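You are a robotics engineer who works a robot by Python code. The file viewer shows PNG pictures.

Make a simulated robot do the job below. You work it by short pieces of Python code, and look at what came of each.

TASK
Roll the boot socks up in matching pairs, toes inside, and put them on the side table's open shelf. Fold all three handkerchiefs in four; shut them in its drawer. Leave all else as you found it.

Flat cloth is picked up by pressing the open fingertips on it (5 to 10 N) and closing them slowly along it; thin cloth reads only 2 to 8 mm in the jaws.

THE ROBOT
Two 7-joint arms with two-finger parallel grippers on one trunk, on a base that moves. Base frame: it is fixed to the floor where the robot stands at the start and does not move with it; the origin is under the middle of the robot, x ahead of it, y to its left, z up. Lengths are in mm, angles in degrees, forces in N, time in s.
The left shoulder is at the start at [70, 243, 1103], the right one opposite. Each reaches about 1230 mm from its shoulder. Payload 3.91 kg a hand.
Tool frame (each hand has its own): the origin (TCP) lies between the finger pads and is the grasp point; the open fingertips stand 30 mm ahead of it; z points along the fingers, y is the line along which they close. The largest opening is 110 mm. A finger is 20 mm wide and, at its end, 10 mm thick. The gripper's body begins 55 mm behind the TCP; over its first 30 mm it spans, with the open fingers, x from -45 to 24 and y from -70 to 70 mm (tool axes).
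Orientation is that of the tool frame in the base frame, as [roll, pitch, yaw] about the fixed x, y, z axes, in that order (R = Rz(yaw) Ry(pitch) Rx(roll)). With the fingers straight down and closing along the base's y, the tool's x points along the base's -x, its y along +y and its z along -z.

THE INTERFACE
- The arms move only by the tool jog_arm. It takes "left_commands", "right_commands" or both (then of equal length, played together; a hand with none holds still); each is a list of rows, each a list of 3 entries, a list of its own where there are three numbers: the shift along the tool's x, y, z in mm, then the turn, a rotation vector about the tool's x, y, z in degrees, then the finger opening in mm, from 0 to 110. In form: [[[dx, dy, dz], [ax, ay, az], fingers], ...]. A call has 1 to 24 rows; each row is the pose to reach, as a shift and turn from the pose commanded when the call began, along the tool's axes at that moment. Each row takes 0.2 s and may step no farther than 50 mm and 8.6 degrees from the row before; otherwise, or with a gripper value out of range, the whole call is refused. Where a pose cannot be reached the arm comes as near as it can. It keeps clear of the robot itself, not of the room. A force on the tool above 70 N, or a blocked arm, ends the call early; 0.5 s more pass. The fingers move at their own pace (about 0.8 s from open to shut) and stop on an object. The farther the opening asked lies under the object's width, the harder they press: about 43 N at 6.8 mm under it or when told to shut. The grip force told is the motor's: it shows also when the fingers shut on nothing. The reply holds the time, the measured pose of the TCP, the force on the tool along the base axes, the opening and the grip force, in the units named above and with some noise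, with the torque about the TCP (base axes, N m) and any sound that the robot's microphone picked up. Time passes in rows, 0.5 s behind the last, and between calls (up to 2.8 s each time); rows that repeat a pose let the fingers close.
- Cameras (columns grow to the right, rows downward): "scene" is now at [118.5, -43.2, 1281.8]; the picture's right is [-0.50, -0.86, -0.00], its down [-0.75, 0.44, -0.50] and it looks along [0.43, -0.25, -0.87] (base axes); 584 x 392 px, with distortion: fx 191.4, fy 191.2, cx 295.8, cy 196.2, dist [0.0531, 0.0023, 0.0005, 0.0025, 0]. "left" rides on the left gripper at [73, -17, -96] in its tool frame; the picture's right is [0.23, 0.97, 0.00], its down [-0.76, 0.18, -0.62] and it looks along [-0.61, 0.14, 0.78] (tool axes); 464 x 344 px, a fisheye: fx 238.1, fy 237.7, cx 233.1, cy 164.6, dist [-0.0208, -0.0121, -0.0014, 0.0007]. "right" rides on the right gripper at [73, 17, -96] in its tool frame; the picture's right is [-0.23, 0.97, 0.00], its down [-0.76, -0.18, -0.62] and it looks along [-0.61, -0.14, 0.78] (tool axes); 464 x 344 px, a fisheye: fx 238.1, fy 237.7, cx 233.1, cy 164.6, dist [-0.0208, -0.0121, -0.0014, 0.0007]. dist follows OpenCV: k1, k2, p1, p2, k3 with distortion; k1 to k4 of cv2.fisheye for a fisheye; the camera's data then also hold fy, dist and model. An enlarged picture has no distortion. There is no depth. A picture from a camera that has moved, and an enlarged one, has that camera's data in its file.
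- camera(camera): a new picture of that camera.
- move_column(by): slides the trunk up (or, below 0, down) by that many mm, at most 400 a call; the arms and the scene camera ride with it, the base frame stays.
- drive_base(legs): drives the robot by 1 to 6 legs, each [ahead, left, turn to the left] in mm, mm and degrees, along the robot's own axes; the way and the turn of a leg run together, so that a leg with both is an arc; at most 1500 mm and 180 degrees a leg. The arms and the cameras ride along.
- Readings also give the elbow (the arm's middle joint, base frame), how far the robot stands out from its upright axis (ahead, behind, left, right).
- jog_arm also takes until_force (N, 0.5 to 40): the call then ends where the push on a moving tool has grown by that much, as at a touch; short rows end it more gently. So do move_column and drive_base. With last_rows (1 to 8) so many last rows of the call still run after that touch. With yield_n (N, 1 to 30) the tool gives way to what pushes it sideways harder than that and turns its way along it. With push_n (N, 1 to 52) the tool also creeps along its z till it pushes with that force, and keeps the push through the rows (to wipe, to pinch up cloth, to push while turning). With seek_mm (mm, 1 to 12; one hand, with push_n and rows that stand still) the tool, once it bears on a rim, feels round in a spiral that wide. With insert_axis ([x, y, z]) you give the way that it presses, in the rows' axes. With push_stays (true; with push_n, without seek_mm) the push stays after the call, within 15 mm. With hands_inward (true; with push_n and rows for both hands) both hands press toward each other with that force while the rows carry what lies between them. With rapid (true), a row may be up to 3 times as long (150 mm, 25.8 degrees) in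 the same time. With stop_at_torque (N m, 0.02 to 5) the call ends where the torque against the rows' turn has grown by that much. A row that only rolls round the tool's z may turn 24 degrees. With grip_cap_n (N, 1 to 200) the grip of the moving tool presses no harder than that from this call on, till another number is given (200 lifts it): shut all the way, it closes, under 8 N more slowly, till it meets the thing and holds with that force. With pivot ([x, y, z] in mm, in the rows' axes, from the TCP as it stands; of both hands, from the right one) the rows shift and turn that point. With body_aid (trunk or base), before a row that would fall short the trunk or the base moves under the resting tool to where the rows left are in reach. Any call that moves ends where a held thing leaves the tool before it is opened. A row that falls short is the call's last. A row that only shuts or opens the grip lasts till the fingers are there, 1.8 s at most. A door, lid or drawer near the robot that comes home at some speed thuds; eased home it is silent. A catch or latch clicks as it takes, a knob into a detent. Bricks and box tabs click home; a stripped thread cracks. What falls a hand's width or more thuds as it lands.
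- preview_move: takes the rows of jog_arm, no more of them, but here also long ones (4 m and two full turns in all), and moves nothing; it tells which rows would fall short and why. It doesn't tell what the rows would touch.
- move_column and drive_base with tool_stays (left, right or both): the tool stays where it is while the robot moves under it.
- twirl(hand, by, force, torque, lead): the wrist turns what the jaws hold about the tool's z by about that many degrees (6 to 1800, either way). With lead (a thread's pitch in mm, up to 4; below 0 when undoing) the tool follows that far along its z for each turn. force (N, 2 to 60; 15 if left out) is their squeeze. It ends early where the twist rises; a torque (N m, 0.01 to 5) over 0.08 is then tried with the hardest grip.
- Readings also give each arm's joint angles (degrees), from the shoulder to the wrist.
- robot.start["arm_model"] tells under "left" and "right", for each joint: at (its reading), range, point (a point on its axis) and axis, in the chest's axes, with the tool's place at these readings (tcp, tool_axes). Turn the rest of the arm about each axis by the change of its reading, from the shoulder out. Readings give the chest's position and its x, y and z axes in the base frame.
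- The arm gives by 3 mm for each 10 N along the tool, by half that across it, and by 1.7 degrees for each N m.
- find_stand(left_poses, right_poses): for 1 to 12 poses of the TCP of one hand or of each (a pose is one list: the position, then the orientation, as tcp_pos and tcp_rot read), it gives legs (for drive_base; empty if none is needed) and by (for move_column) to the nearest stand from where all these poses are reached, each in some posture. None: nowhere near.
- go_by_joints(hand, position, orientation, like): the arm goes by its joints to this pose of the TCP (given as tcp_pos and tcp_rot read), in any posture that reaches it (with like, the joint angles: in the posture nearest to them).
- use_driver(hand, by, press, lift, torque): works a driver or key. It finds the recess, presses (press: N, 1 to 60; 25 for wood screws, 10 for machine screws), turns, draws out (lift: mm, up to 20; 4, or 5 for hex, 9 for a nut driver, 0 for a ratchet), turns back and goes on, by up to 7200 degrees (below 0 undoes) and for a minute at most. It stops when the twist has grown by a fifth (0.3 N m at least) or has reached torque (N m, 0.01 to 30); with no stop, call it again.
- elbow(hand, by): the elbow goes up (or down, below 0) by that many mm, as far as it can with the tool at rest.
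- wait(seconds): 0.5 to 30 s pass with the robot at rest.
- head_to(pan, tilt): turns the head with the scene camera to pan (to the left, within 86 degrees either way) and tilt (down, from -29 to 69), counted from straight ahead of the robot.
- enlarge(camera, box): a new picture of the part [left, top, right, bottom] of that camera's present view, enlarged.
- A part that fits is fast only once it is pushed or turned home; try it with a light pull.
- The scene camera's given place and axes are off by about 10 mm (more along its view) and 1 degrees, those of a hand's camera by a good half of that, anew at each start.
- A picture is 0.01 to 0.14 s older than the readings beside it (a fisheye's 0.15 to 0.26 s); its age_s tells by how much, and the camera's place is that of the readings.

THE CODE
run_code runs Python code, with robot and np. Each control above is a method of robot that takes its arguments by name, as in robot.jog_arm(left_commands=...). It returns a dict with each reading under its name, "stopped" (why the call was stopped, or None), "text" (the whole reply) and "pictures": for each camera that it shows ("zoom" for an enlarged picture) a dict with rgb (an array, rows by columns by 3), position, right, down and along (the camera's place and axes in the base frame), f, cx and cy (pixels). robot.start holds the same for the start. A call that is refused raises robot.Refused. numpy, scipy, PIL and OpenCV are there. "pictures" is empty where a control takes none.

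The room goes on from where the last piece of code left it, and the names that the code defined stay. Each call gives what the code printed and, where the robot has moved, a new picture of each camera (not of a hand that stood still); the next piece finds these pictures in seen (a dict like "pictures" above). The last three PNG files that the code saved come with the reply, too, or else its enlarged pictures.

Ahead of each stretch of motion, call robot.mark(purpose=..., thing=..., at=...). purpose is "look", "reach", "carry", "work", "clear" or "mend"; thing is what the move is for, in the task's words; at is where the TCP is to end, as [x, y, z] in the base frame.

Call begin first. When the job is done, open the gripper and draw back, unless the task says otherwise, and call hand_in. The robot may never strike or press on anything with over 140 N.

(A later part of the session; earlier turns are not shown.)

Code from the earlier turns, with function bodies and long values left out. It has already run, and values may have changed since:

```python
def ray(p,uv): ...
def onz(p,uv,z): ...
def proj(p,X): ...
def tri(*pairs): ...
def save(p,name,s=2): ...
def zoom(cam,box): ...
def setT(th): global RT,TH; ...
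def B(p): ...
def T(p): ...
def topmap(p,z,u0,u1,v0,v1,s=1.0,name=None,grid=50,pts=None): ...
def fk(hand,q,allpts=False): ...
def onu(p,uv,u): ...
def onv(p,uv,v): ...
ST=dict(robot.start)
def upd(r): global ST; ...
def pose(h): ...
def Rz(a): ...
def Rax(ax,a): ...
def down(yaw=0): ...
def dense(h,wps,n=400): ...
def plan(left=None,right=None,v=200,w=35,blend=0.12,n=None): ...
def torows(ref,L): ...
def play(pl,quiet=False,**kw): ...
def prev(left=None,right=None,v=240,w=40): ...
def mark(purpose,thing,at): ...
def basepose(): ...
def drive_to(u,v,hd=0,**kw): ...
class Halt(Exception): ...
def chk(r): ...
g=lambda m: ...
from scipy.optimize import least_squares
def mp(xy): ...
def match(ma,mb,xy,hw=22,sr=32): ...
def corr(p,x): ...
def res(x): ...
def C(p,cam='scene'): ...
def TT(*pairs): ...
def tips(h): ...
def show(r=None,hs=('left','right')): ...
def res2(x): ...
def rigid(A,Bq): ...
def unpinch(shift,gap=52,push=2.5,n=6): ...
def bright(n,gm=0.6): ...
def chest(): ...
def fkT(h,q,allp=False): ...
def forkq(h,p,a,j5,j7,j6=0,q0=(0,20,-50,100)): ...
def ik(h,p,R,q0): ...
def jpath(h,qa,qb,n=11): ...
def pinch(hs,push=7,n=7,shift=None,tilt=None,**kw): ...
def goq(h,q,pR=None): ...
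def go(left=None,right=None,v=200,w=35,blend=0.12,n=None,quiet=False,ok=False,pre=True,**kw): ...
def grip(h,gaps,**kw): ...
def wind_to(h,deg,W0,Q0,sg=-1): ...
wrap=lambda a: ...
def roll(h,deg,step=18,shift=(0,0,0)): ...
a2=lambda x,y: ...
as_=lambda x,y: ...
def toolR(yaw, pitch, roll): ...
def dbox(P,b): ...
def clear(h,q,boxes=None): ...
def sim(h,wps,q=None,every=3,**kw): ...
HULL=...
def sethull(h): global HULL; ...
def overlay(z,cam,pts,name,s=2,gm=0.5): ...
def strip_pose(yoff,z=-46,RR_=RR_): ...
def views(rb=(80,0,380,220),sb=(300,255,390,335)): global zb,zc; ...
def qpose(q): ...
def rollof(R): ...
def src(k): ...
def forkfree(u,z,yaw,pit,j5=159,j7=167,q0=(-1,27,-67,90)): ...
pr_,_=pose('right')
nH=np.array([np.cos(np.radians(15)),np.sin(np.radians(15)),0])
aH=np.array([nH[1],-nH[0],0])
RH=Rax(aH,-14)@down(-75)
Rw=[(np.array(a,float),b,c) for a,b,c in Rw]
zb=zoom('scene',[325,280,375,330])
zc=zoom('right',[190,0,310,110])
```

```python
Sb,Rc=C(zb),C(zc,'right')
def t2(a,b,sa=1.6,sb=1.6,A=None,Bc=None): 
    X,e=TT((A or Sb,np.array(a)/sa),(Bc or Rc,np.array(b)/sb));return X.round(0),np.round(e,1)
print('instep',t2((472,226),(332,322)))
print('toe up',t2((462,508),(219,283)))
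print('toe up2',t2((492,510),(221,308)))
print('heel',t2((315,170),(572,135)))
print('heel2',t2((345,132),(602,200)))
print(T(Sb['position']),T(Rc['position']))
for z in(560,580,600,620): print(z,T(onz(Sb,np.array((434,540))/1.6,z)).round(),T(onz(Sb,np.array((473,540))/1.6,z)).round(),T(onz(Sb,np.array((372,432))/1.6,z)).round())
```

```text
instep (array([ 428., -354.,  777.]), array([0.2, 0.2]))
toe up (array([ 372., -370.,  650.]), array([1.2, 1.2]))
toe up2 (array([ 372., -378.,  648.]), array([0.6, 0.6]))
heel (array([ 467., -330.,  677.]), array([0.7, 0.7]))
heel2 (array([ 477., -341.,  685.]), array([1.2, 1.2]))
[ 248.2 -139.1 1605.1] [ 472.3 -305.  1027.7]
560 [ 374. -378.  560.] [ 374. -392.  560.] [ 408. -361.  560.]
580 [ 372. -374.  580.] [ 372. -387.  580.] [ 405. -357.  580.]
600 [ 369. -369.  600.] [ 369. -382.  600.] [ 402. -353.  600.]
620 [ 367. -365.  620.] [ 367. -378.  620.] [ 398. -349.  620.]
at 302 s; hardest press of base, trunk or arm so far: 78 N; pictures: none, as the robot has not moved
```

```python
p0,R0=pose('right');p1=np.array([428,-402,885.])
Rw=[]
for t in np.linspace(0,1,7)[1:]:
    Rw.append((p0+(p1-p0)*min(1,t*1.3),Rax(aH,-14*(1-t))@down(-75+268*t),0))
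sethull('right');sim('right',Rw,every=6,w=41)
mark('carry','red boot socks',p1)
r=go(right=Rw,v=150,w=41)
zb=zoom('scene',[305,265,385,335]);save(zb,'b.png',1.6);bright('b.png',0.5)
zc=zoom('right',[130,0,340,180]);save(zc,'c.png',1.6);bright('c.png',0.5)
```

```text
0 [ 454. -386.  939.] [44, 63, -84, 140, 62, -90, 149] elb [ 359. -847. 1210.] [(196, 'hand', 'top'), (288, 'hand', 'sideR')] err 0.0
6 [ 448. -390.  927.] [47, 64, -90, 140, 58, -85, 103] elb [ 360. -852. 1224.] [(192, 'hand', 'top'), (285, 'wrist', 'top')] err 0.0
12 [ 442. -394.  914.] [51, 65, -96, 140, 54, -81, 56] elb [ 363. -856. 1237.] [(190, 'hand', 'top'), (260, 'hand', 'sideR')] err 0.0
18 [ 436. -397.  901.] [55, 66, -104, 140, 50, -77, 10] elb [ 369. -858. 1250.] [(171, 'hand', 'top'), (253, 'hand', 'sideR')] err 0.0
24 [ 430. -401.  890.] [60, 65, -112, 140, 45, -73, -36] elb [ 379. -858. 1264.] [(166, 'hand', 'top'), (263, 'wrist', 'top')] err 0.0
30 [ 428. -402.  885.] [66, 65, -120, 141, 41, -69, -81] elb [ 396. -855. 1281.] [(180, 'hand', 'top'), (263, 'wrist', 'top')] err 0.0
34 [ 428. -402.  885.] [70, 64, -125, 141, 39, -67, -103] elb [ 407. -852. 1293.] [(181, 'hand', 'top'), (251, 'hand', 'sideR')] err 0.0
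Traceback (most recent call last):
  File "code125", line 7, in <module>
    r=go(right=Rw,v=150,w=41)
  File "code36", line 7, in go
    if 'every row is in reach' not in t: raise Halt('preview: '+t)
                                         ^^^^^^^^^^^^^^^^^^^^^^^^^
Halt: preview: right hand would fall short: row 17, 18, 19, 20, 21, 22 (row 17: joint 6, 7 at its end (1 is at the shoulder); short by 2.0 mm and 105.0 degrees; another posture of the arm reaches the last pose; with body_aid the robot looks for a place from which the rows are in reach)
at 302 s; hardest press of base, trunk or arm so far: 78 N; pictures: scene
```

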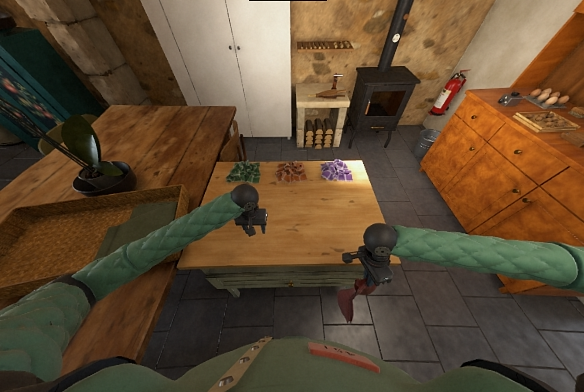

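```python
r=go(right=Rw,v=150,w=41,pre=False)
zb=zoom('scene',[305,265,385,335]);save(zb,'b.png',1.6);bright('b.png',0.5)
zc=zoom('right',[130,0,340,180]);save(zc,'c.png',1.6);bright('c.png',0.5)
```

```text
right t 309.3 p [ 428.3 -401.6  884.5] z [-0.0, -0.0, -1.0] y [0.22, -0.97, -0.0] F [-0.1 -0.4  0. ] gap 7.0 gf 32.5 q [70, 63, -126, 141, 39, -68, -102] elb [ 409. -852. 1292.]
at 310 s; hardest press of base, trunk or arm so far: 78 N; pictures: scene, right, b.png, c.png
```

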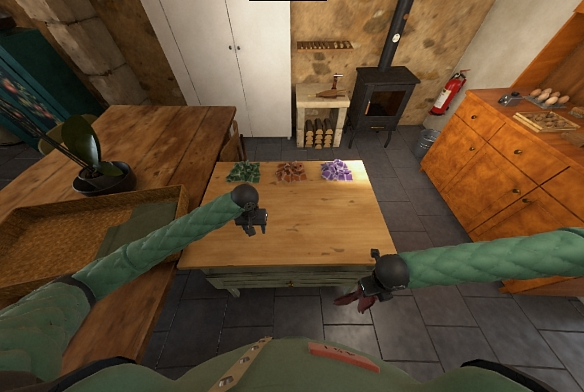

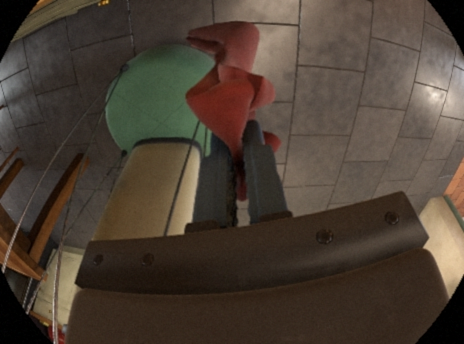

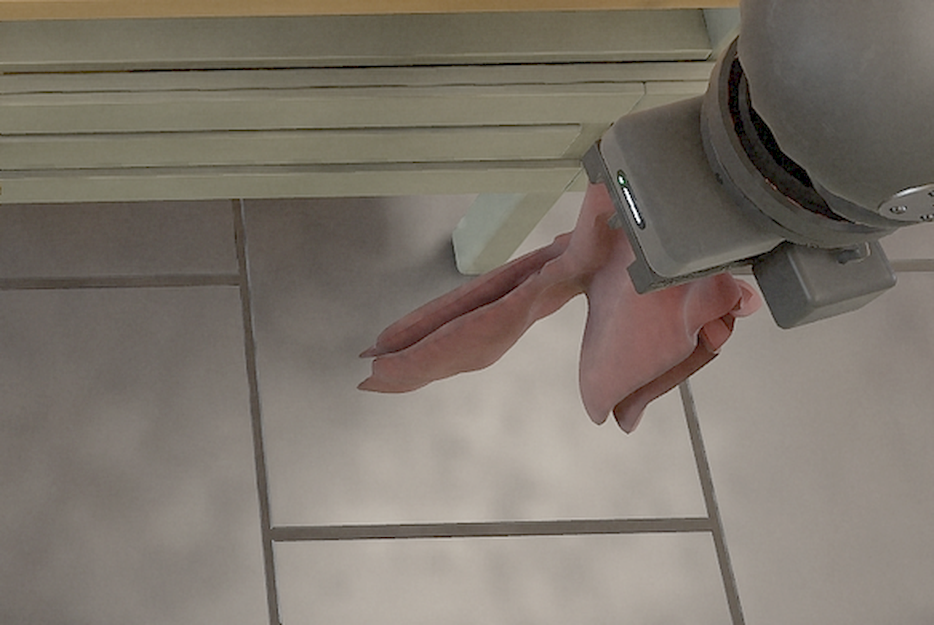

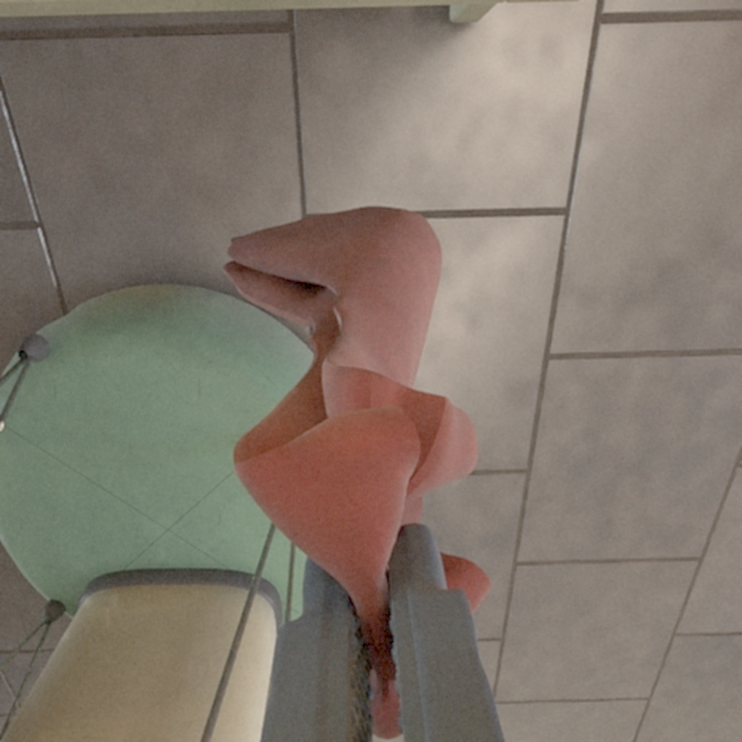

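```python
Sb,Rc=C(zb),C(zc,'right')
print('toe up far',t2((379,337),(233,239)));print('toe up near',t2((374,360),(226,266)))
print('tip far',t2((359,355),(228,251)))
print('instep',t2((548,262),(330,288)))
for z in(520,540,560): print(z,T(onz(Sb,np.array((359,355))/1.6,z)).round(),T(onz(Sb,np.array((357,388))/1.6,z)).round())
sethull('left')
for yaw,pit,z in((-72,25,560),(-72,25,545),(-75,22,560),(-75,25,545)):
    q,c=forkfree(425,z,yaw,pit);P,R,pts=fkT('left',q,True)
    print(yaw,pit,z,P.round(),q[:4].round(),'roll',round(rollof(R)[2]),'elb',pts[3].round(),clear('left',q)[0],round(c,2))
ql=np.array(ST['left_joint angles'],float)
qP,c=forkfree(405,585,-72,25);print(fkT('left',qP)[0])
for t in np.linspace(0,1,11):
    q=ql*(1-t)+qP*t;c,pts=clear('left',q);P,R=fkT('left',q);print(round(t,1),P.round(),(P+30*R[:,2]).round(),pts[3].round(),c)
```

```text
toe up far (array([ 459., -332.,  562.]), array([4.3, 4.3]))
toe up near (array([ 447., -327.,  567.]), array([4., 4.]))
tip far (array([ 453., -324.,  545.]), array([2.7, 2.7]))
instep (array([ 459., -390.,  704.]), array([1.2, 1.2]))
520 [ 455. -330.  520.] [ 440. -327.  520.]
540 [ 452. -327.  540.] [ 436. -323.  540.]
560 [ 448. -323.  560.] [ 433. -320.  560.]
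-72 25 560 [ 425. -321.  560.] [  5.  20. -75.  83.] roll -135 elb [230. 257. 885.] [(94, 'upper', 'dining'), (127, 'hand', 'case')] 0.0
-72 25 545 [ 425. -389.  545.] [  5.  13. -75.  76.] roll -137 elb [231. 189. 870.] [(120, 'hand', 'case'), (141, 'upper', 'dining')] 0.0
-75 22 560 [ 424. -491.  566.] [  8.   4. -78.  69.] roll -137 elb [256. 107. 867.] [(127, 'hand', 'case'), (140, 'hand', 'top')] 41.31
-75 25 545 [ 425. -432.  545.] [  9.   9. -79.  72.] roll -135 elb [261. 155. 869.] [(118, 'hand', 'case'), (151, 'hand', 'top')] 0.0
[ 405.  -247.7  585. ]
0.0 [639.  22. 942.] [639.  22. 912.] [ 386.  445. 1035.] [(128, 'upper', 'basket'), (133, 'fore', 'basket')]
0.1 [601. -32. 898.] [595. -39. 869.] [ 373.  434. 1018.] [(107, 'fore', 'basket'), (121, 'upper', 'basket')]
0.2 [561. -83. 869.] [551. -96. 844.] [ 359.  423. 1002.] [(85, 'fore', 'basket'), (103, 'hand', 'top')]
0.3 [ 527. -130.  850.] [ 514. -148.  830.] [343. 412. 987.] [(71, 'fore', 'basket'), (71, 'hand', 'top')]
0.4 [ 502. -170.  837.] [ 488. -194.  823.] [327. 400. 973.] [(42, 'hand', 'top'), (68, 'fore', 'basket')]
0.5 [ 487. -204.  822.] [ 476. -230.  814.] [310. 389. 960.] [(10, 'hand', 'top'), (39, 'wrist', 'top')]
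0.6 [ 480. -229.  799.] [ 472. -258.  795.] [291. 377. 947.] [(-4, 'wrist', 'top'), (-1, 'hand', 'top')]
0.7 [ 475. -246.  764.] [ 472. -276.  761.] [272. 365. 936.] [(-9, 'hand', 'top'), (6, 'wrist', 'top')]
0.8 [ 465. -255.  714.] [ 468. -285.  710.] [252. 354. 926.] [(20, 'hand', 'top'), (49, 'wrist', 'top')]
0.9 [ 444. -255.  653.] [ 450. -284.  645.] [231. 342. 917.] [(75, 'hand', 'top'), (83, 'upper', 'dining')]
1.0 [ 405. -248.  585.] [ 413. -274.  572.] [210. 329. 909.] [(78, 'upper', 'dining'), (113, 'fore', 'dining')]
at 310 s; hardest press of base, trunk or arm so far: 78 N; pictures: none, as the robot has not moved
```

```python
def forkp(p,pit,j5=159,j7=167,q0=(5,20,-75,85)):
    def f(x):
        P,R=fkT('left',np.r_[x,j5,0,j7]);return np.r_[P-p,(R[2,2]+np.sin(np.radians(pit)))*500]
    s=least_squares(f,np.array(q0,float));return np.r_[s.x,j5,0,j7]
qT=forkp(np.array([446,-347,563.]),24);PT,RT_=fkT('left',qT);print(qT.round(),PT,np.round(rollof(RT_)))
qP=forkp(PT-RT_[:,2]*85,24);print(qP.round(),fkT('left',qP)[0],np.round(rollof(fkT('left',qP)[1])))
for wp in ([(np.array([500,30,930.]),down(0),60),(np.array([420,-20,860.]),Rax([1,0,0],-25)@down(0),70)],
           [(np.array([500,20,930.]),Rax([1,0,0],-15)@down(0),60),(np.array([400,-60,840.]),Rax([1,0,0],-45)@down(0),70)]):
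    q1=sim('left',wp,every=4)
    for t in np.linspace(0,1,9):
        q=q1*(1-t)+qP*t;c,pts=clear('left',q);P,R=fkT('left',q);print('   ',round(t,2),P.round(),(P+30*R[:,2]).round(),pts[3].round(),c)
```

```text
[  5.  17. -73.  80. 159.   0. 167.] [ 446. -347.  563.] [ -70.   24. -136.]
[  9.  27. -80.  91. 159.   0. 167.] [ 419.3 -274.1  597.6] [ -76.   24. -132.]
0 [632.  20. 940.] [26, 42, -51, 126, 48, -104, 63] elb [ 384.  444. 1033.] [(127, 'upper', 'basket'), (131, 'fore', 'basket')] err 0.0
4 [505.  24. 924.] [16, 48, -53, 138, 42, -100, 69] elb [ 305.  485. 1036.] [(146, 'fore', 'basket'), (179, 'upper', 'basket')] err 0.0
8 [425. -17. 864.] [2, 52, -53, 138, 39, -71, 66] elb [ 211.  512. 1044.] [(146, 'hand', 'top'), (176, 'fore', 'basket')] err 0.0
9 [420. -20. 860.] [1, 52, -53, 138, 39, -69, 65] elb [ 206.  513. 1044.] [(145, 'hand', 'top'), (178, 'fore', 'basket')] err 0.0
    0.0 [420. -20. 860.] [420. -33. 833.] [ 206.  513. 1044.] [(145, 'hand', 'top'), (178, 'fore', 'basket')]
    0.12 [392. -72. 835.] [387. -90. 812.] [ 211.  492. 1023.] [(135, 'hand', 'top'), (158, 'fore', 'basket')]
    0.25 [ 375. -121.  821.] [ 367. -143.  803.] [ 216.  470. 1002.] [(123, 'hand', 'top'), (135, 'fore', 'dining')]
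    0.38 [ 372. -163.  809.] [ 363. -189.  796.] [222. 447. 983.] [(93, 'hand', 'top'), (107, 'wrist', 'top')]
    0.5 [ 380. -200.  791.] [ 373. -228.  784.] [229. 423. 966.] [(83, 'hand', 'top'), (87, 'wrist', 'top')]
    0.62 [ 395. -229.  762.] [ 392. -259.  757.] [236. 398. 949.] [(58, 'hand', 'top'), (83, 'wrist', 'top')]
    0.75 [ 411. -252.  719.] [ 412. -282.  714.] [243. 373. 935.] [(39, 'hand', 'top'), (93, 'wrist', 'top')]
    0.88 [ 421. -267.  663.] [ 426. -296.  655.] [251. 346. 922.] [(87, 'upper', 'dining'), (96, 'hand', 'top')]
    1.0 [ 419. -274.  598.] [ 426. -301.  585.] [258. 319. 911.] [(82, 'upper', 'dining'), (118, 'hand', 'top')]
0 [631.  19. 940.] [26, 42, -50, 126, 48, -103, 63] elb [ 380.  446. 1033.] [(129, 'upper', 'basket'), (131, 'fore', 'basket')] err 0.0
4 [494.   9. 919.] [9, 51, -47, 138, 47, -83, 65] elb [ 258.  507. 1047.] [(164, 'fore', 'basket'), (172, 'hand', 'top')] err 0.0
8 [406. -56. 845.] [-6, 51, -49, 134, 49, -50, 53] elb [ 161.  508. 1038.] [(132, 'hand', 'top'), (172, 'fore', 'dining')] err 0.0
9 [400. -60. 840.] [-7, 51, -50, 133, 50, -48, 52] elb [ 157.  507. 1037.] [(134, 'hand', 'top'), (168, 'fore', 'dining')] err 0.0
    0.0 [400. -60. 840.] [400. -81. 819.] [ 157.  507. 1037.] [(134, 'hand', 'top'), (168, 'fore', 'dining')]
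    0.12 [ 388. -100.  822.] [ 385. -125.  805.] [ 165.  487. 1016.] [(129, 'hand', 'top'), (141, 'fore', 'dining')]
    0.25 [ 384. -137.  807.] [ 381. -164.  794.] [175. 465. 996.] [(110, 'hand', 'top'), (117, 'fore', 'dining')]
    0.38 [ 387. -170.  789.] [ 385. -198.  780.] [187. 443. 977.] [(86, 'hand', 'top'), (98, 'fore', 'dining')]
    0.5 [ 396. -198.  766.] [ 395. -228.  759.] [199. 420. 960.] [(79, 'hand', 'top'), (88, 'fore', 'dining')]
    0.62 [ 406. -224.  735.] [ 408. -253.  729.] [213. 396. 945.] [(48, 'hand', 'top'), (87, 'fore', 'dining')]
    0.75 [ 415. -245.  696.] [ 420. -274.  689.] [227. 371. 932.] [(46, 'hand', 'top'), (95, 'fore', 'dining')]
    0.88 [ 420. -262.  649.] [ 426. -290.  640.] [243. 345. 920.] [(85, 'upper', 'dining'), (101, 'hand', 'top')]
    1.0 [ 419. -274.  598.] [ 426. -301.  585.] [258. 319. 911.] [(82, 'upper', 'dining'), (118, 'hand', 'top')]
at 310 s; hardest press of base, trunk or arm so far: 78 N; pictures: none, as the robot has not moved
```

```python
mark('reach','red boot socks',PT)
r=go([(np.array([495,20,930.]),Rax([1,0,0],-15)@down(0),60),(np.array([392,-60,840.]),Rax([1,0,0],-42)@down(0),70)],v=220)
r=goq('left',qP)
show(None,('right',))
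zb=zoom('scene',[305,270,375,330]);save(zb,'b.png',1.6);bright('b.png',0.5)
zc=zoom('left',[110,0,370,220]);save(zc,'c.png',1.6);bright('c.png',0.5)
```

```text
left t 313.2 p [391.8 -58.6 839.5] z [-0.0, -0.67, -0.74] y [0.0, 0.74, -0.67] F [-0.2 -0.4 -0.5] gap 69.2 gf 0.1 q [-8, 50, -49, 134, 46, -51, 54] elb [ 146.  504. 1039.]
left t 317.1 p [ 417.8 -273.8  598.3] z [0.23, -0.88, -0.41] y [0.72, -0.13, 0.68] F [ 0.   0.  -1.2] gap 69.2 gf 0.0 q [8, 28, -80, 91, 158, 0, 168] elb [251. 320. 914.]
right t 317.1 p [ 428.  -401.6  884.9] z [-0.0, -0.0, -1.0] y [0.22, -0.98, -0.0] F [ 0.2 -0.6  0.1] gap 7.0 gf 32.6 q [70, 63, -126, 141, 40, -68, -101] elb [ 410. -851. 1292.]
at 317 s; hardest press of base, trunk or arm so far: 78 N; pictures: scene, left, b.png, c.png
```

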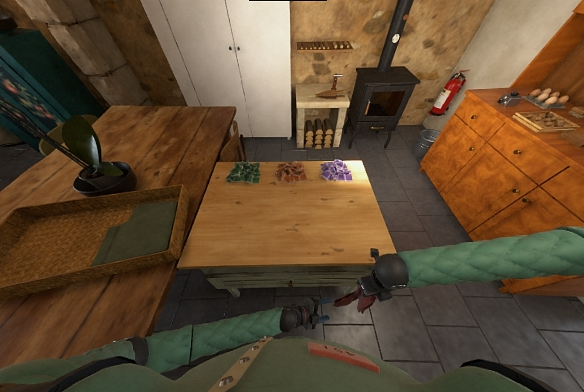

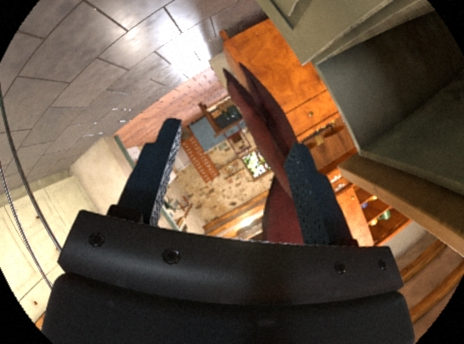

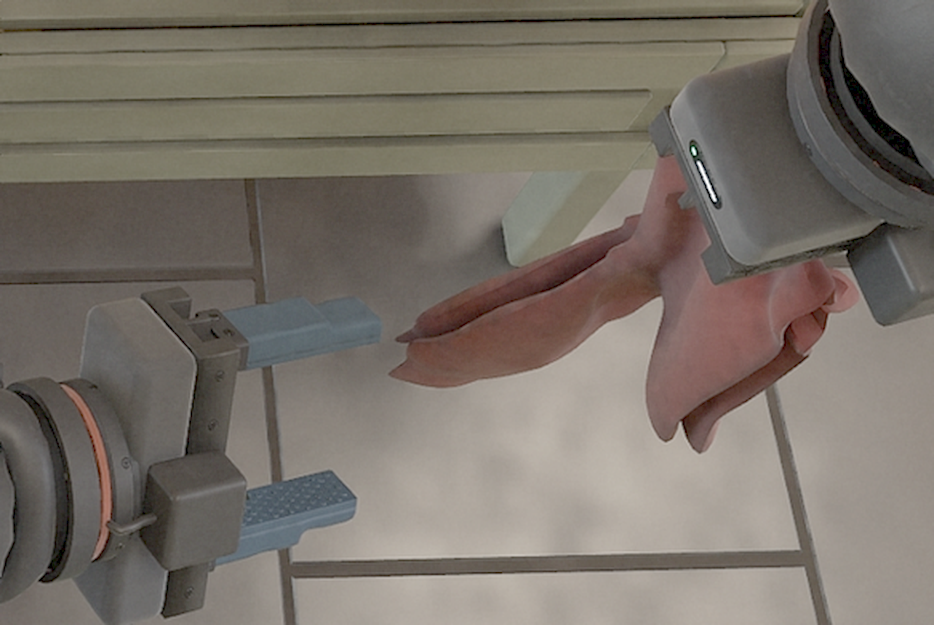

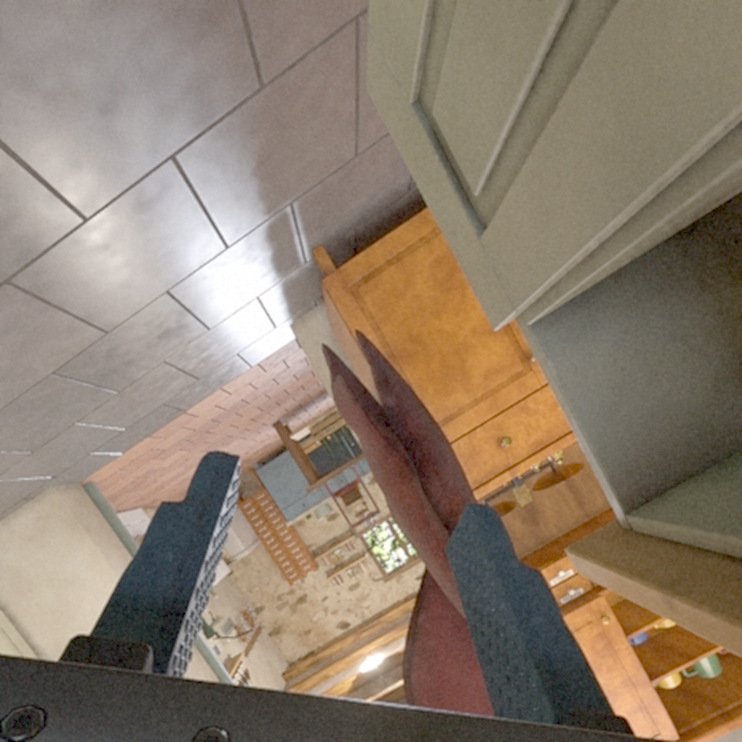

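```python
zc=zoom('left',[195,40,315,200]);save(zc,'c.png',2);bright('c.png',0.4)
Sb=C(zb);Lc=C(zc,'left')
zc0=zoom('left',[110,0,370,220]);Lc0=C(zc0,'left')
a=t2((389,375),(323,345),Bc=Lc0);b=t2((396,340),(358,331),Bc=Lc0);print('tips',a,b)
for X in(a[0],b[0]): print(RT_.T@(X-PT))
print([proj(Sb,B(x))[0]*1.6 for x in tips('left')])
```

```text
tips (array([ 444., -324.,  541.]), array([0.9, 0.9])) (array([ 457., -329.,  543.]), array([1.4, 1.4]))
[ 25.2 -15.9 -11.4]
[28.5 -4.5 -3.8]
[array([367.5, 318. ]), array([342.5, 492.4])]
at 317 s; hardest press of base, trunk or arm so far: 78 N; pictures: c.png
```

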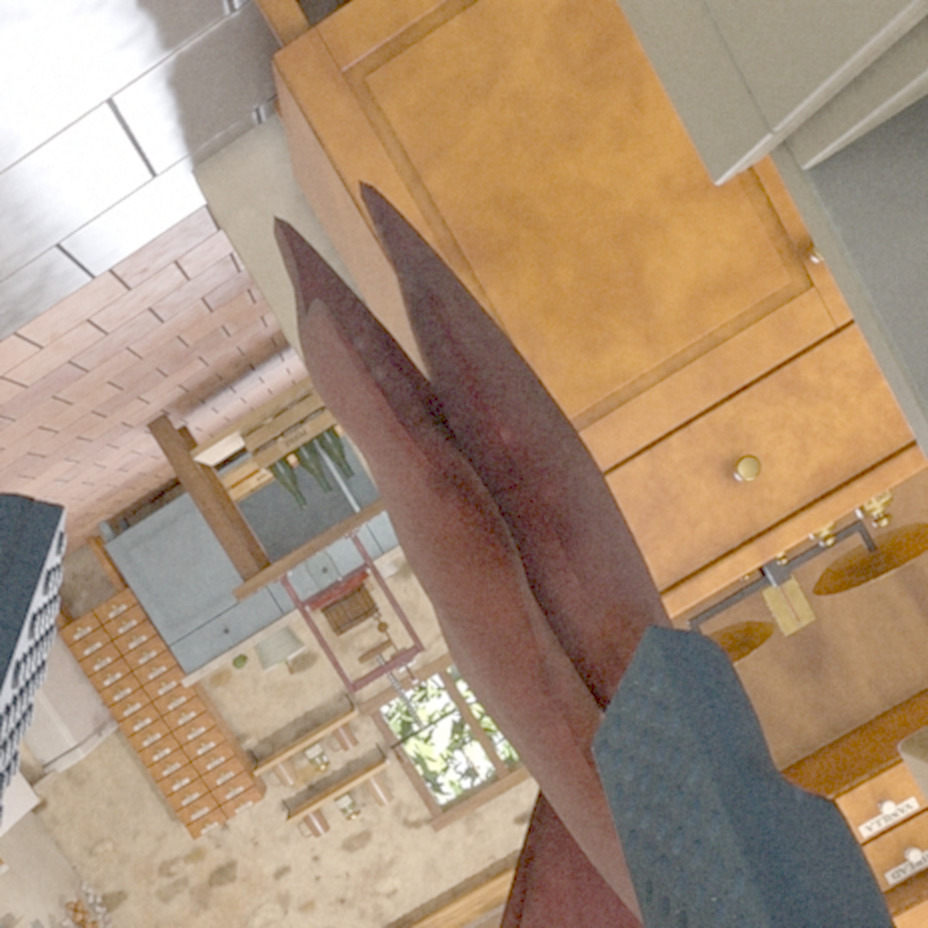

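```python
nT=np.array([0.94,0.342,0])
PT2=PT+3*RT_[:,2]+4*nT
Lw=[]
pm,Rm=pose('left');P0_,R0_=fkT('left',ST['left_joint angles']);print(pm-P0_)
for d,g_ in((60,90),(30,90),(0,90)):
    q=forkp(PT2-RT_[:,2]*d,24,158,167);P,R=fkT('left',q);Lw.append((P,R,g_))
mark('reach','red boot socks',PT2)
r=go(Lw,v=70)
zb=zoom('scene',[310,280,370,325]);save(zb,'b.png',1.6);bright('b.png',0.5)
zc=zoom('left',[90,0,390,250]);save(zc,'c.png',1.6);bright('c.png',0.45)
```

```text
[ 1.1 -1.  -2. ]
left t 319.2 p [ 450.1 -348.5  562.1] z [0.34, -0.85, -0.4] y [0.77, 0.0, 0.64] F [-0.  -0.2 -1. ] gap 90.2 gf 0.1 q [3, 16, -71, 80, 158, -1, 167] elb [213. 222. 877.]
at 319 s; hardest press of base, trunk or arm so far: 78 N; pictures: scene, left, b.png, c.png
```

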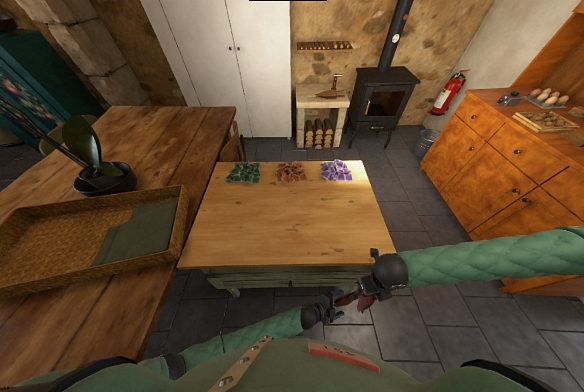

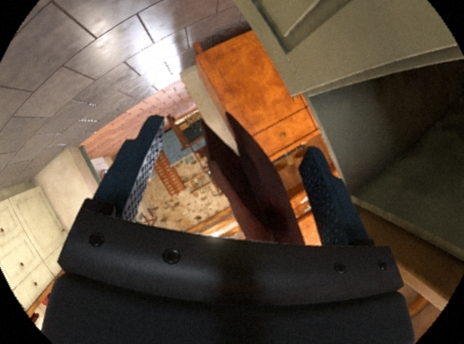

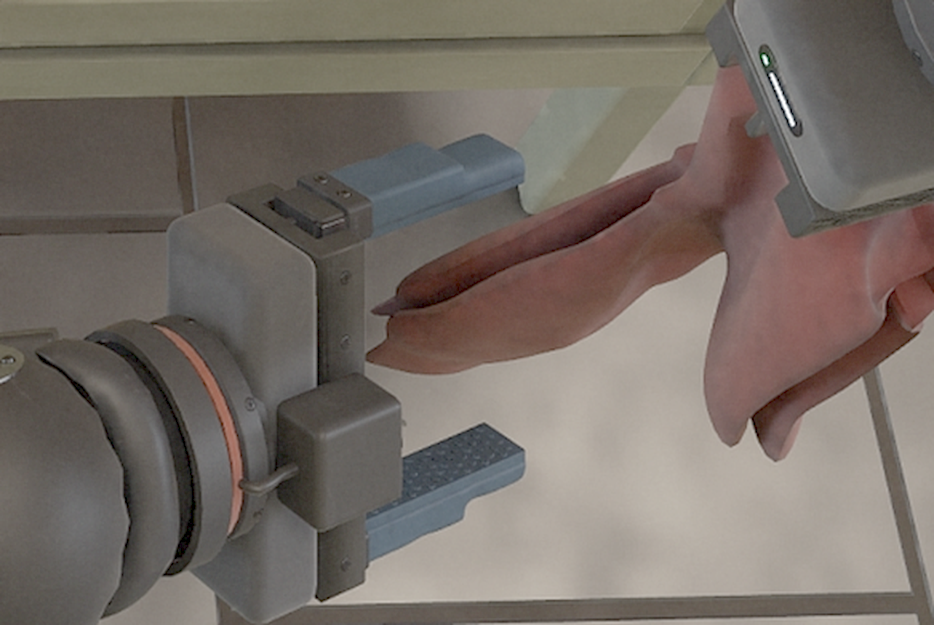

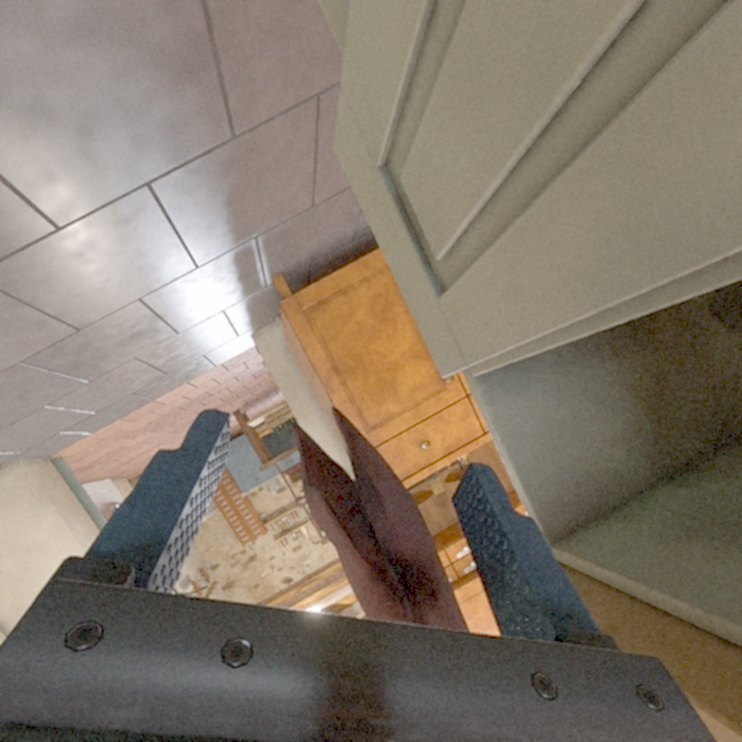

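```python
r=grip('left',[70,50,32,18,8,0,0])
zb=zoom('scene',[315,283,360,318]);save(zb,'b.png',1.6);bright('b.png',0.5)
zc=zoom('left',[150,40,330,240]);save(zc,'c.png',1.6);bright('c.png',0.4)
```

```text
left t 322.2 p [ 450.2 -348.3  562. ] z [0.34, -0.85, -0.41] y [0.77, -0.0, 0.64] F [-0.   0.1 -1. ] gap 3.8 gf 42.4 q [3, 16, -71, 80, 157, 0, 167] elb [213. 222. 877.]
right t 322.2 p [ 428.1 -401.7  884.9] z [-0.0, -0.0, -1.0] y [0.22, -0.98, -0.0] F [ 0.2 -0.6  0. ] gap 7.0 gf 32.2 q [70, 63, -126, 141, 40, -68, -101] elb [ 411. -851. 1292.]
at 323 s; hardest press of base, trunk or arm so far: 78 N; pictures: scene, left, b.png, c.png
```

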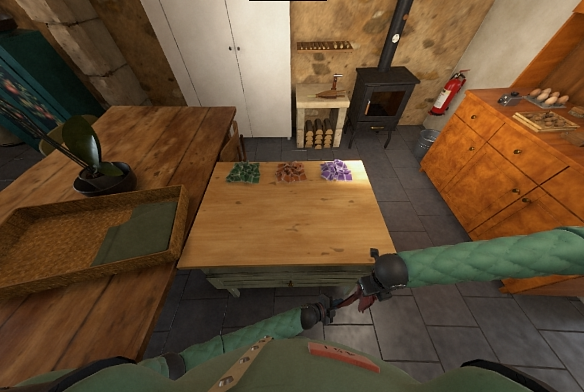

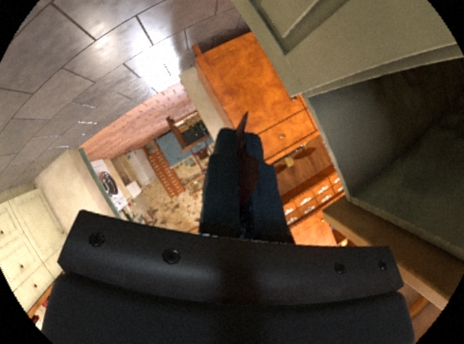

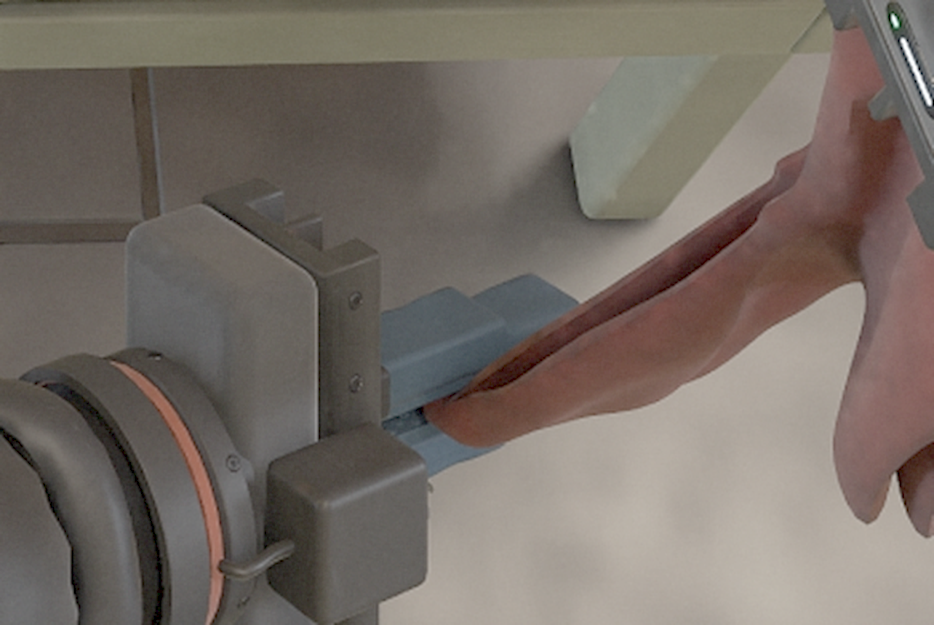

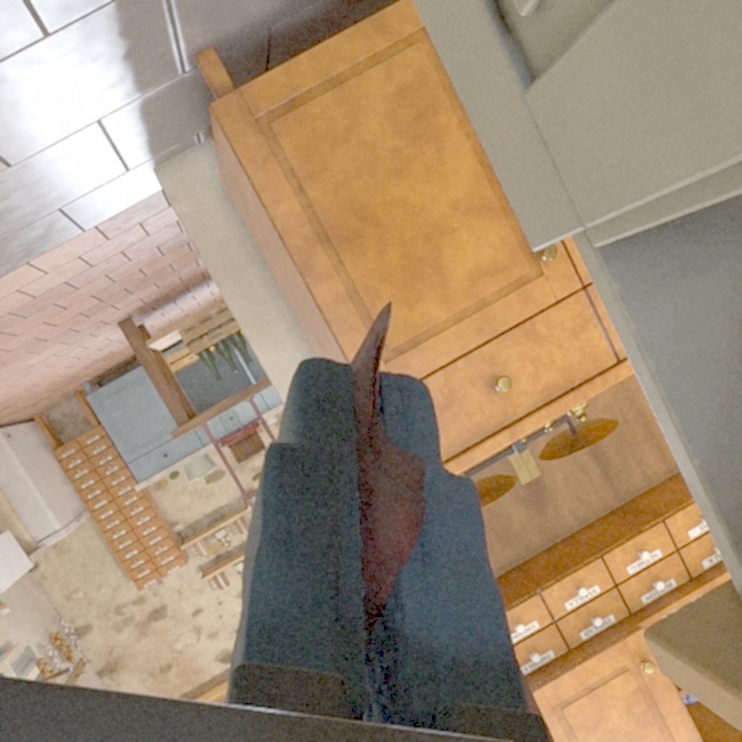

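```python
p,R=pose('left')
def onplane(pic,uv,P0,n):
    o=T(pic['position']);d=T(pic['position']+ray(pic,uv)) - o if False else None
    X0=T(onz(pic,np.array(uv),0));d=X0-o
    return o+d*((P0-o)@n)/(d@n)
Lc=C(zc,'left');Sb=C(zb)
for uv in((372,625),(425,490),(388,303),(365,365)):
    print(uv,(R.T@(onplane(Lc,np.array(uv)/1.6,p+R@[10,0,0],R[:,0])-p)).round(),(R.T@(onplane(Lc,np.array(uv)/1.6,p+R@[20,0,0],R[:,0])-p)).round())
for uv in((425,408),(470,392),(385,420)):
    print(uv,(R.T@(onplane(Sb,np.array(uv)/1.6,p+R@[-10,0,0],R[:,0])-p)).round())
overlay(zb,'scene',[p+R@[-10,0,z] for z in(-55,-28,0,30)],'b.png',1.6)
zd=zoom('right',[130,0,340,180]);save(zd,'c.png',1.6);bright('c.png',0.5)
```

```text
(372, 625) [ 10.   1. -36.] [ 20.  -2. -45.]
(425, 490) [ 10.   9. -10.] [ 20.   5. -23.]
(388, 303) [10.  7. 49.] [20.  3. 27.]
(365, 365) [10.  1. 22.] [20. -2.  4.]
(425, 408) [-10.   1. -28.]
(470, 392) [-10.   1. -12.]
(385, 420) [-10.   2. -41.]
at 323 s; hardest press of base, trunk or arm so far: 78 N; pictures: b.png, c.png
```

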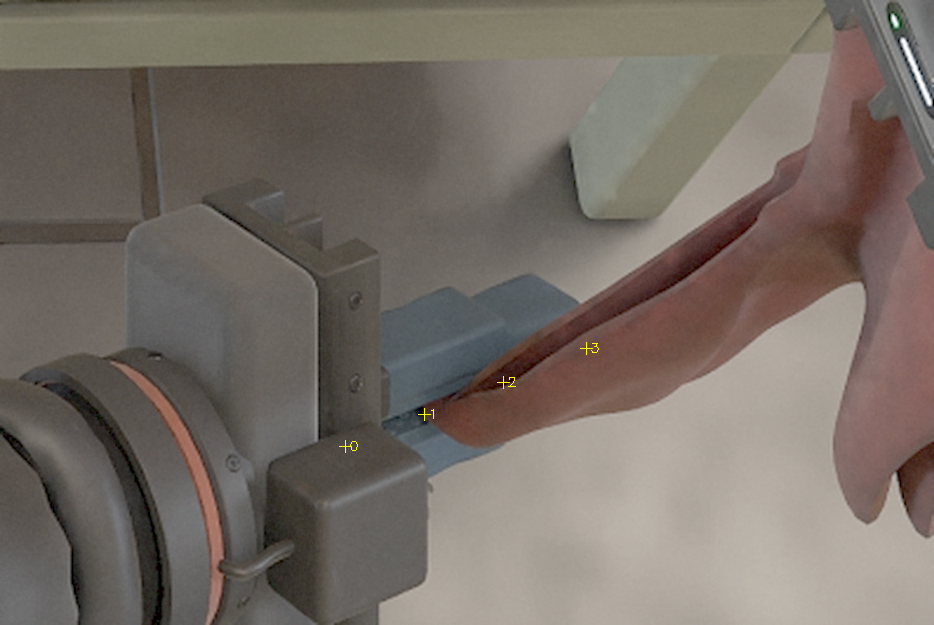

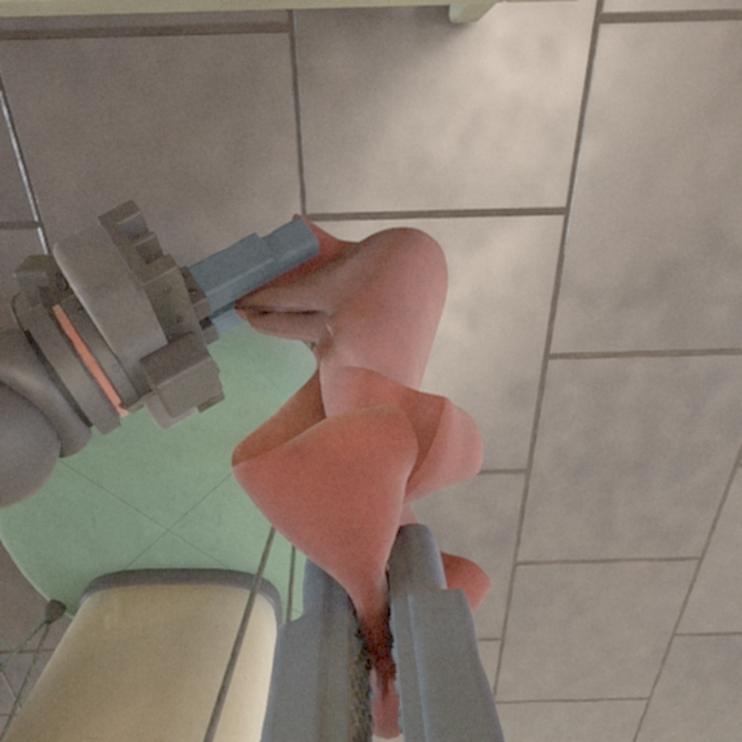

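```python
q0=np.array(ST['left_joint angles'],float)
qF2=forkp(np.array([408,-328,868.]),0,q0[4],q0[6],(-1,27,-67,116));PF2,RF2=fkT('left',qF2);print(qF2.round(),PF2,np.round(rollof(RF2)))
pr_,Rr=pose('right');pe=np.array([528,-322,925.])
Lw=[];Rw=[]
for t,s in((0.1,0.6),(0.3,0.95),(0.55,1),(0.8,1),(1,1)):
    q=q0*(1-t)+qF2*t;P,R=fkT('left',q);Lw.append((P,R,0));Rw.append((pr_+(pe-pr_)*s,Rr,0))
    sethull('left');cl=clear('left',q)[0];HL=P+np.r_[HULL,[[0,0,30]]]@R.T
    sethull('right');HR=Rw[-1][0]+np.r_[HULL,[[0,0,30]]]@Rr.T
    print(t,P.round(),Rw[-1][0].round(),'span',np.linalg.norm(Rw[-1][0]+[0,0,-30]-P).round(),cl,'hands',np.linalg.norm(HL[:,None]-HR[None],axis=2).min().round())
print(np.linalg.norm(pr_+[0,0,-30]-pose('left')[0]))
prev(Lw,Rw)
```

```text
[ -3.  27. -67. 116. 157.   0. 167.] [ 408. -328.  868.] [ -70.    0. -137.]
0.1 [ 447. -350.  592.] [ 488. -354.  909.] span 289.0 [(109, 'upper', 'dining'), (113, 'hand', 'top')] hands 207.0
0.3 [ 441. -352.  650.] [ 523. -326.  923.] span 258.0 [(84, 'hand', 'top'), (97, 'upper', 'dining')] hands 176.0
0.55 [ 431. -349.  725.] [ 528. -322.  925.] span 198.0 [(74, 'hand', 'top'), (85, 'upper', 'dining')] hands 126.0
0.8 [ 419. -340.  804.] [ 528. -322.  925.] span 143.0 [(79, 'upper', 'dining'), (101, 'hand', 'top')] hands 101.0
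1 [ 408. -328.  868.] [ 528. -322.  925.] span 123.0 [(78, 'upper', 'dining'), (109, 'hand', 'top')] hands 81.0
298.5430957165146
every row is in reach
at 323 s; hardest press of base, trunk or arm so far: 78 N; pictures: scene
```

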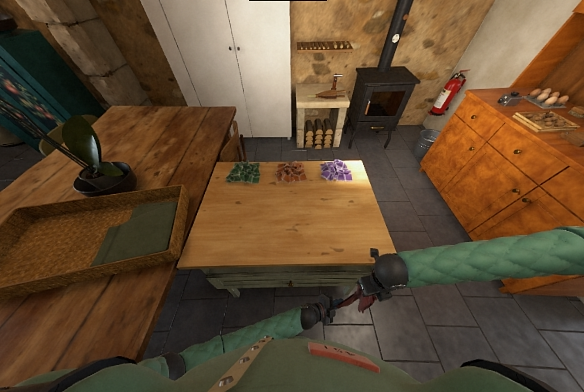

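```python
mark('carry','red boot socks',PF2)
r=go(Lw,Rw,v=130)
zb=zoom('scene',[305,240,395,325]);save(zb,'b.png',1.6);bright('b.png',0.5)
zc=zoom('right',[100,0,380,220]);save(zc,'c.png',1.6);bright('c.png',0.5)
```

```text
left t 326.4 p [ 409.5 -327.1  867.8] z [0.34, -0.94, 0.0] y [0.69, 0.25, 0.68] F [ 0.  -0.1 -1.4] gap 3.8 gf 43.0 q [-3, 27, -67, 116, 158, 0, 167] elb [162. 319. 906.]
right t 326.4 p [ 527.3 -321.6  925.4] z [0.0, 0.0, -1.0] y [0.23, -0.97, -0.0] F [-0.1 -0.7  0.2] gap 7.0 gf 32.6 q [76, 51, -118, 136, 54, -71, -100] elb [ 511. -785. 1301.]
at 327 s; hardest press of base, trunk or arm so far: 78 N; pictures: scene, right, left, b.png, c.png
```

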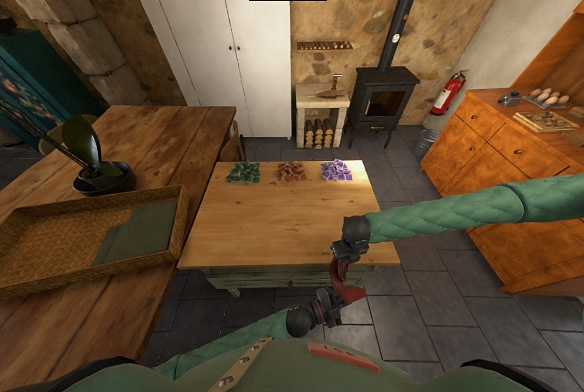

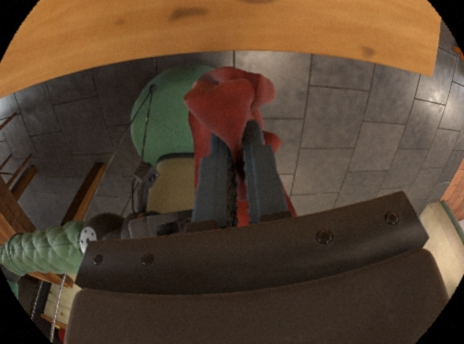

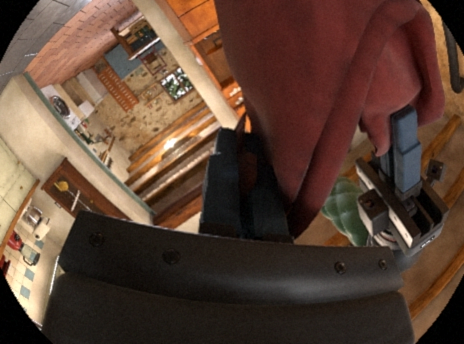

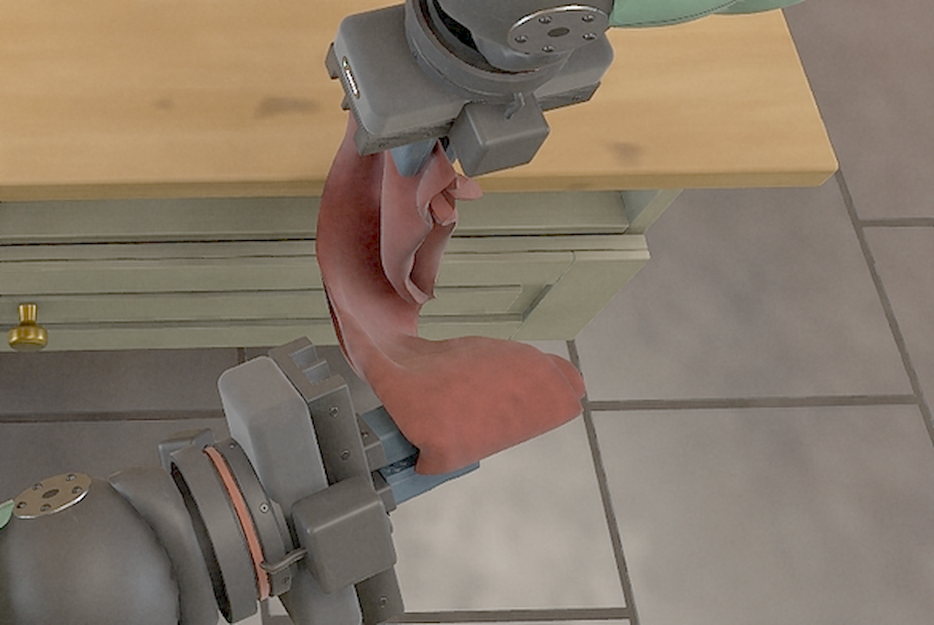

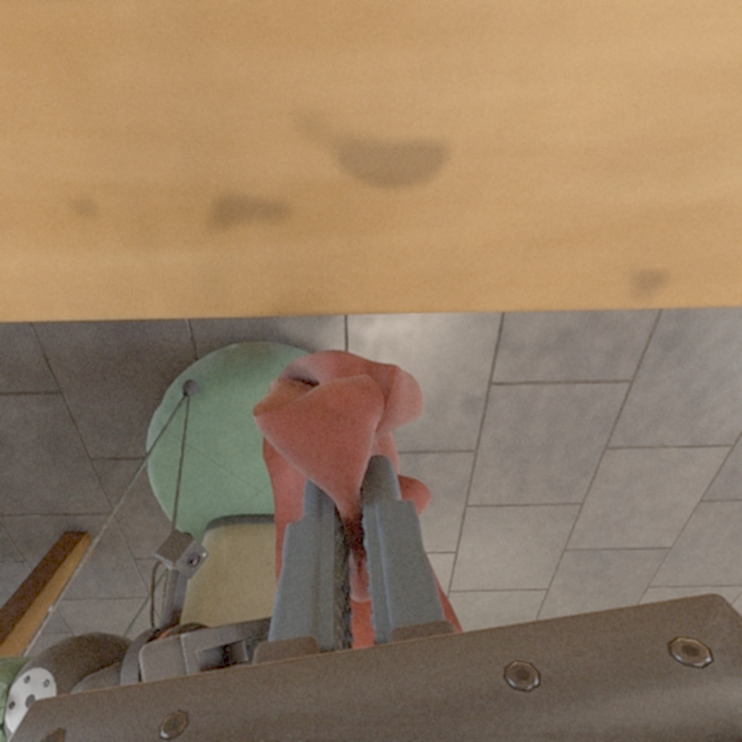

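```python
pr_,Rr=pose('right')
mark('clear','red boot socks',[520,-480,960])
r=go(right=[(pr_+[0,0,2],Rr,40),(pr_+[3,-8,35],Rr,55),([525,-480,965],down(170),60)],v=150)
zb=zoom('scene',[305,265,375,325]);save(zb,'b.png',1.6);bright('b.png',0.5)
zc=zoom('left',[100,0,420,260]);save(zc,'c.png',1.4);bright('c.png',0.5)
sethull('right')
q0=np.array(ST['right_joint angles'],float)
for like in ([-20,50,-30,120,130,-15,70],[20,60,-70,130,0,20,-100],[30,60,-80,130,-40,-20,-60]):
    qV=ik('right',np.array([460,-500,840.]),toolR(104,0,0),like);print(qV.round(),fkT('right',qV)[0].round(),fkT('right',qV,True)[2][3].round())
```

```text
right t 329.0 p [ 525.  -480.7  964.6] z [-0.0, 0.01, -1.0] y [-0.18, -0.98, -0.01] F [ 0.1 -0.6  0.3] gap 58.7 gf 0.0 q [81, 75, -118, 138, 60, -68, -100] elb [ 330. -896. 1358.]
[-14.  61. -29. 100. 144. -79.  57.] [ 460. -500.  840.] [ 128. -844. 1126.]
[  16.   71.  -72.  100.  -19.   71. -138.] [ 460. -500.  840.] [ 232. -882. 1209.]
[  15.   71.  -70.  100.  -19.   72. -138.] [ 460. -500.  840.] [ 229. -882. 1207.]
at 330 s; hardest press of base, trunk or arm so far: 78 N; pictures: scene, right, b.png, c.png
```

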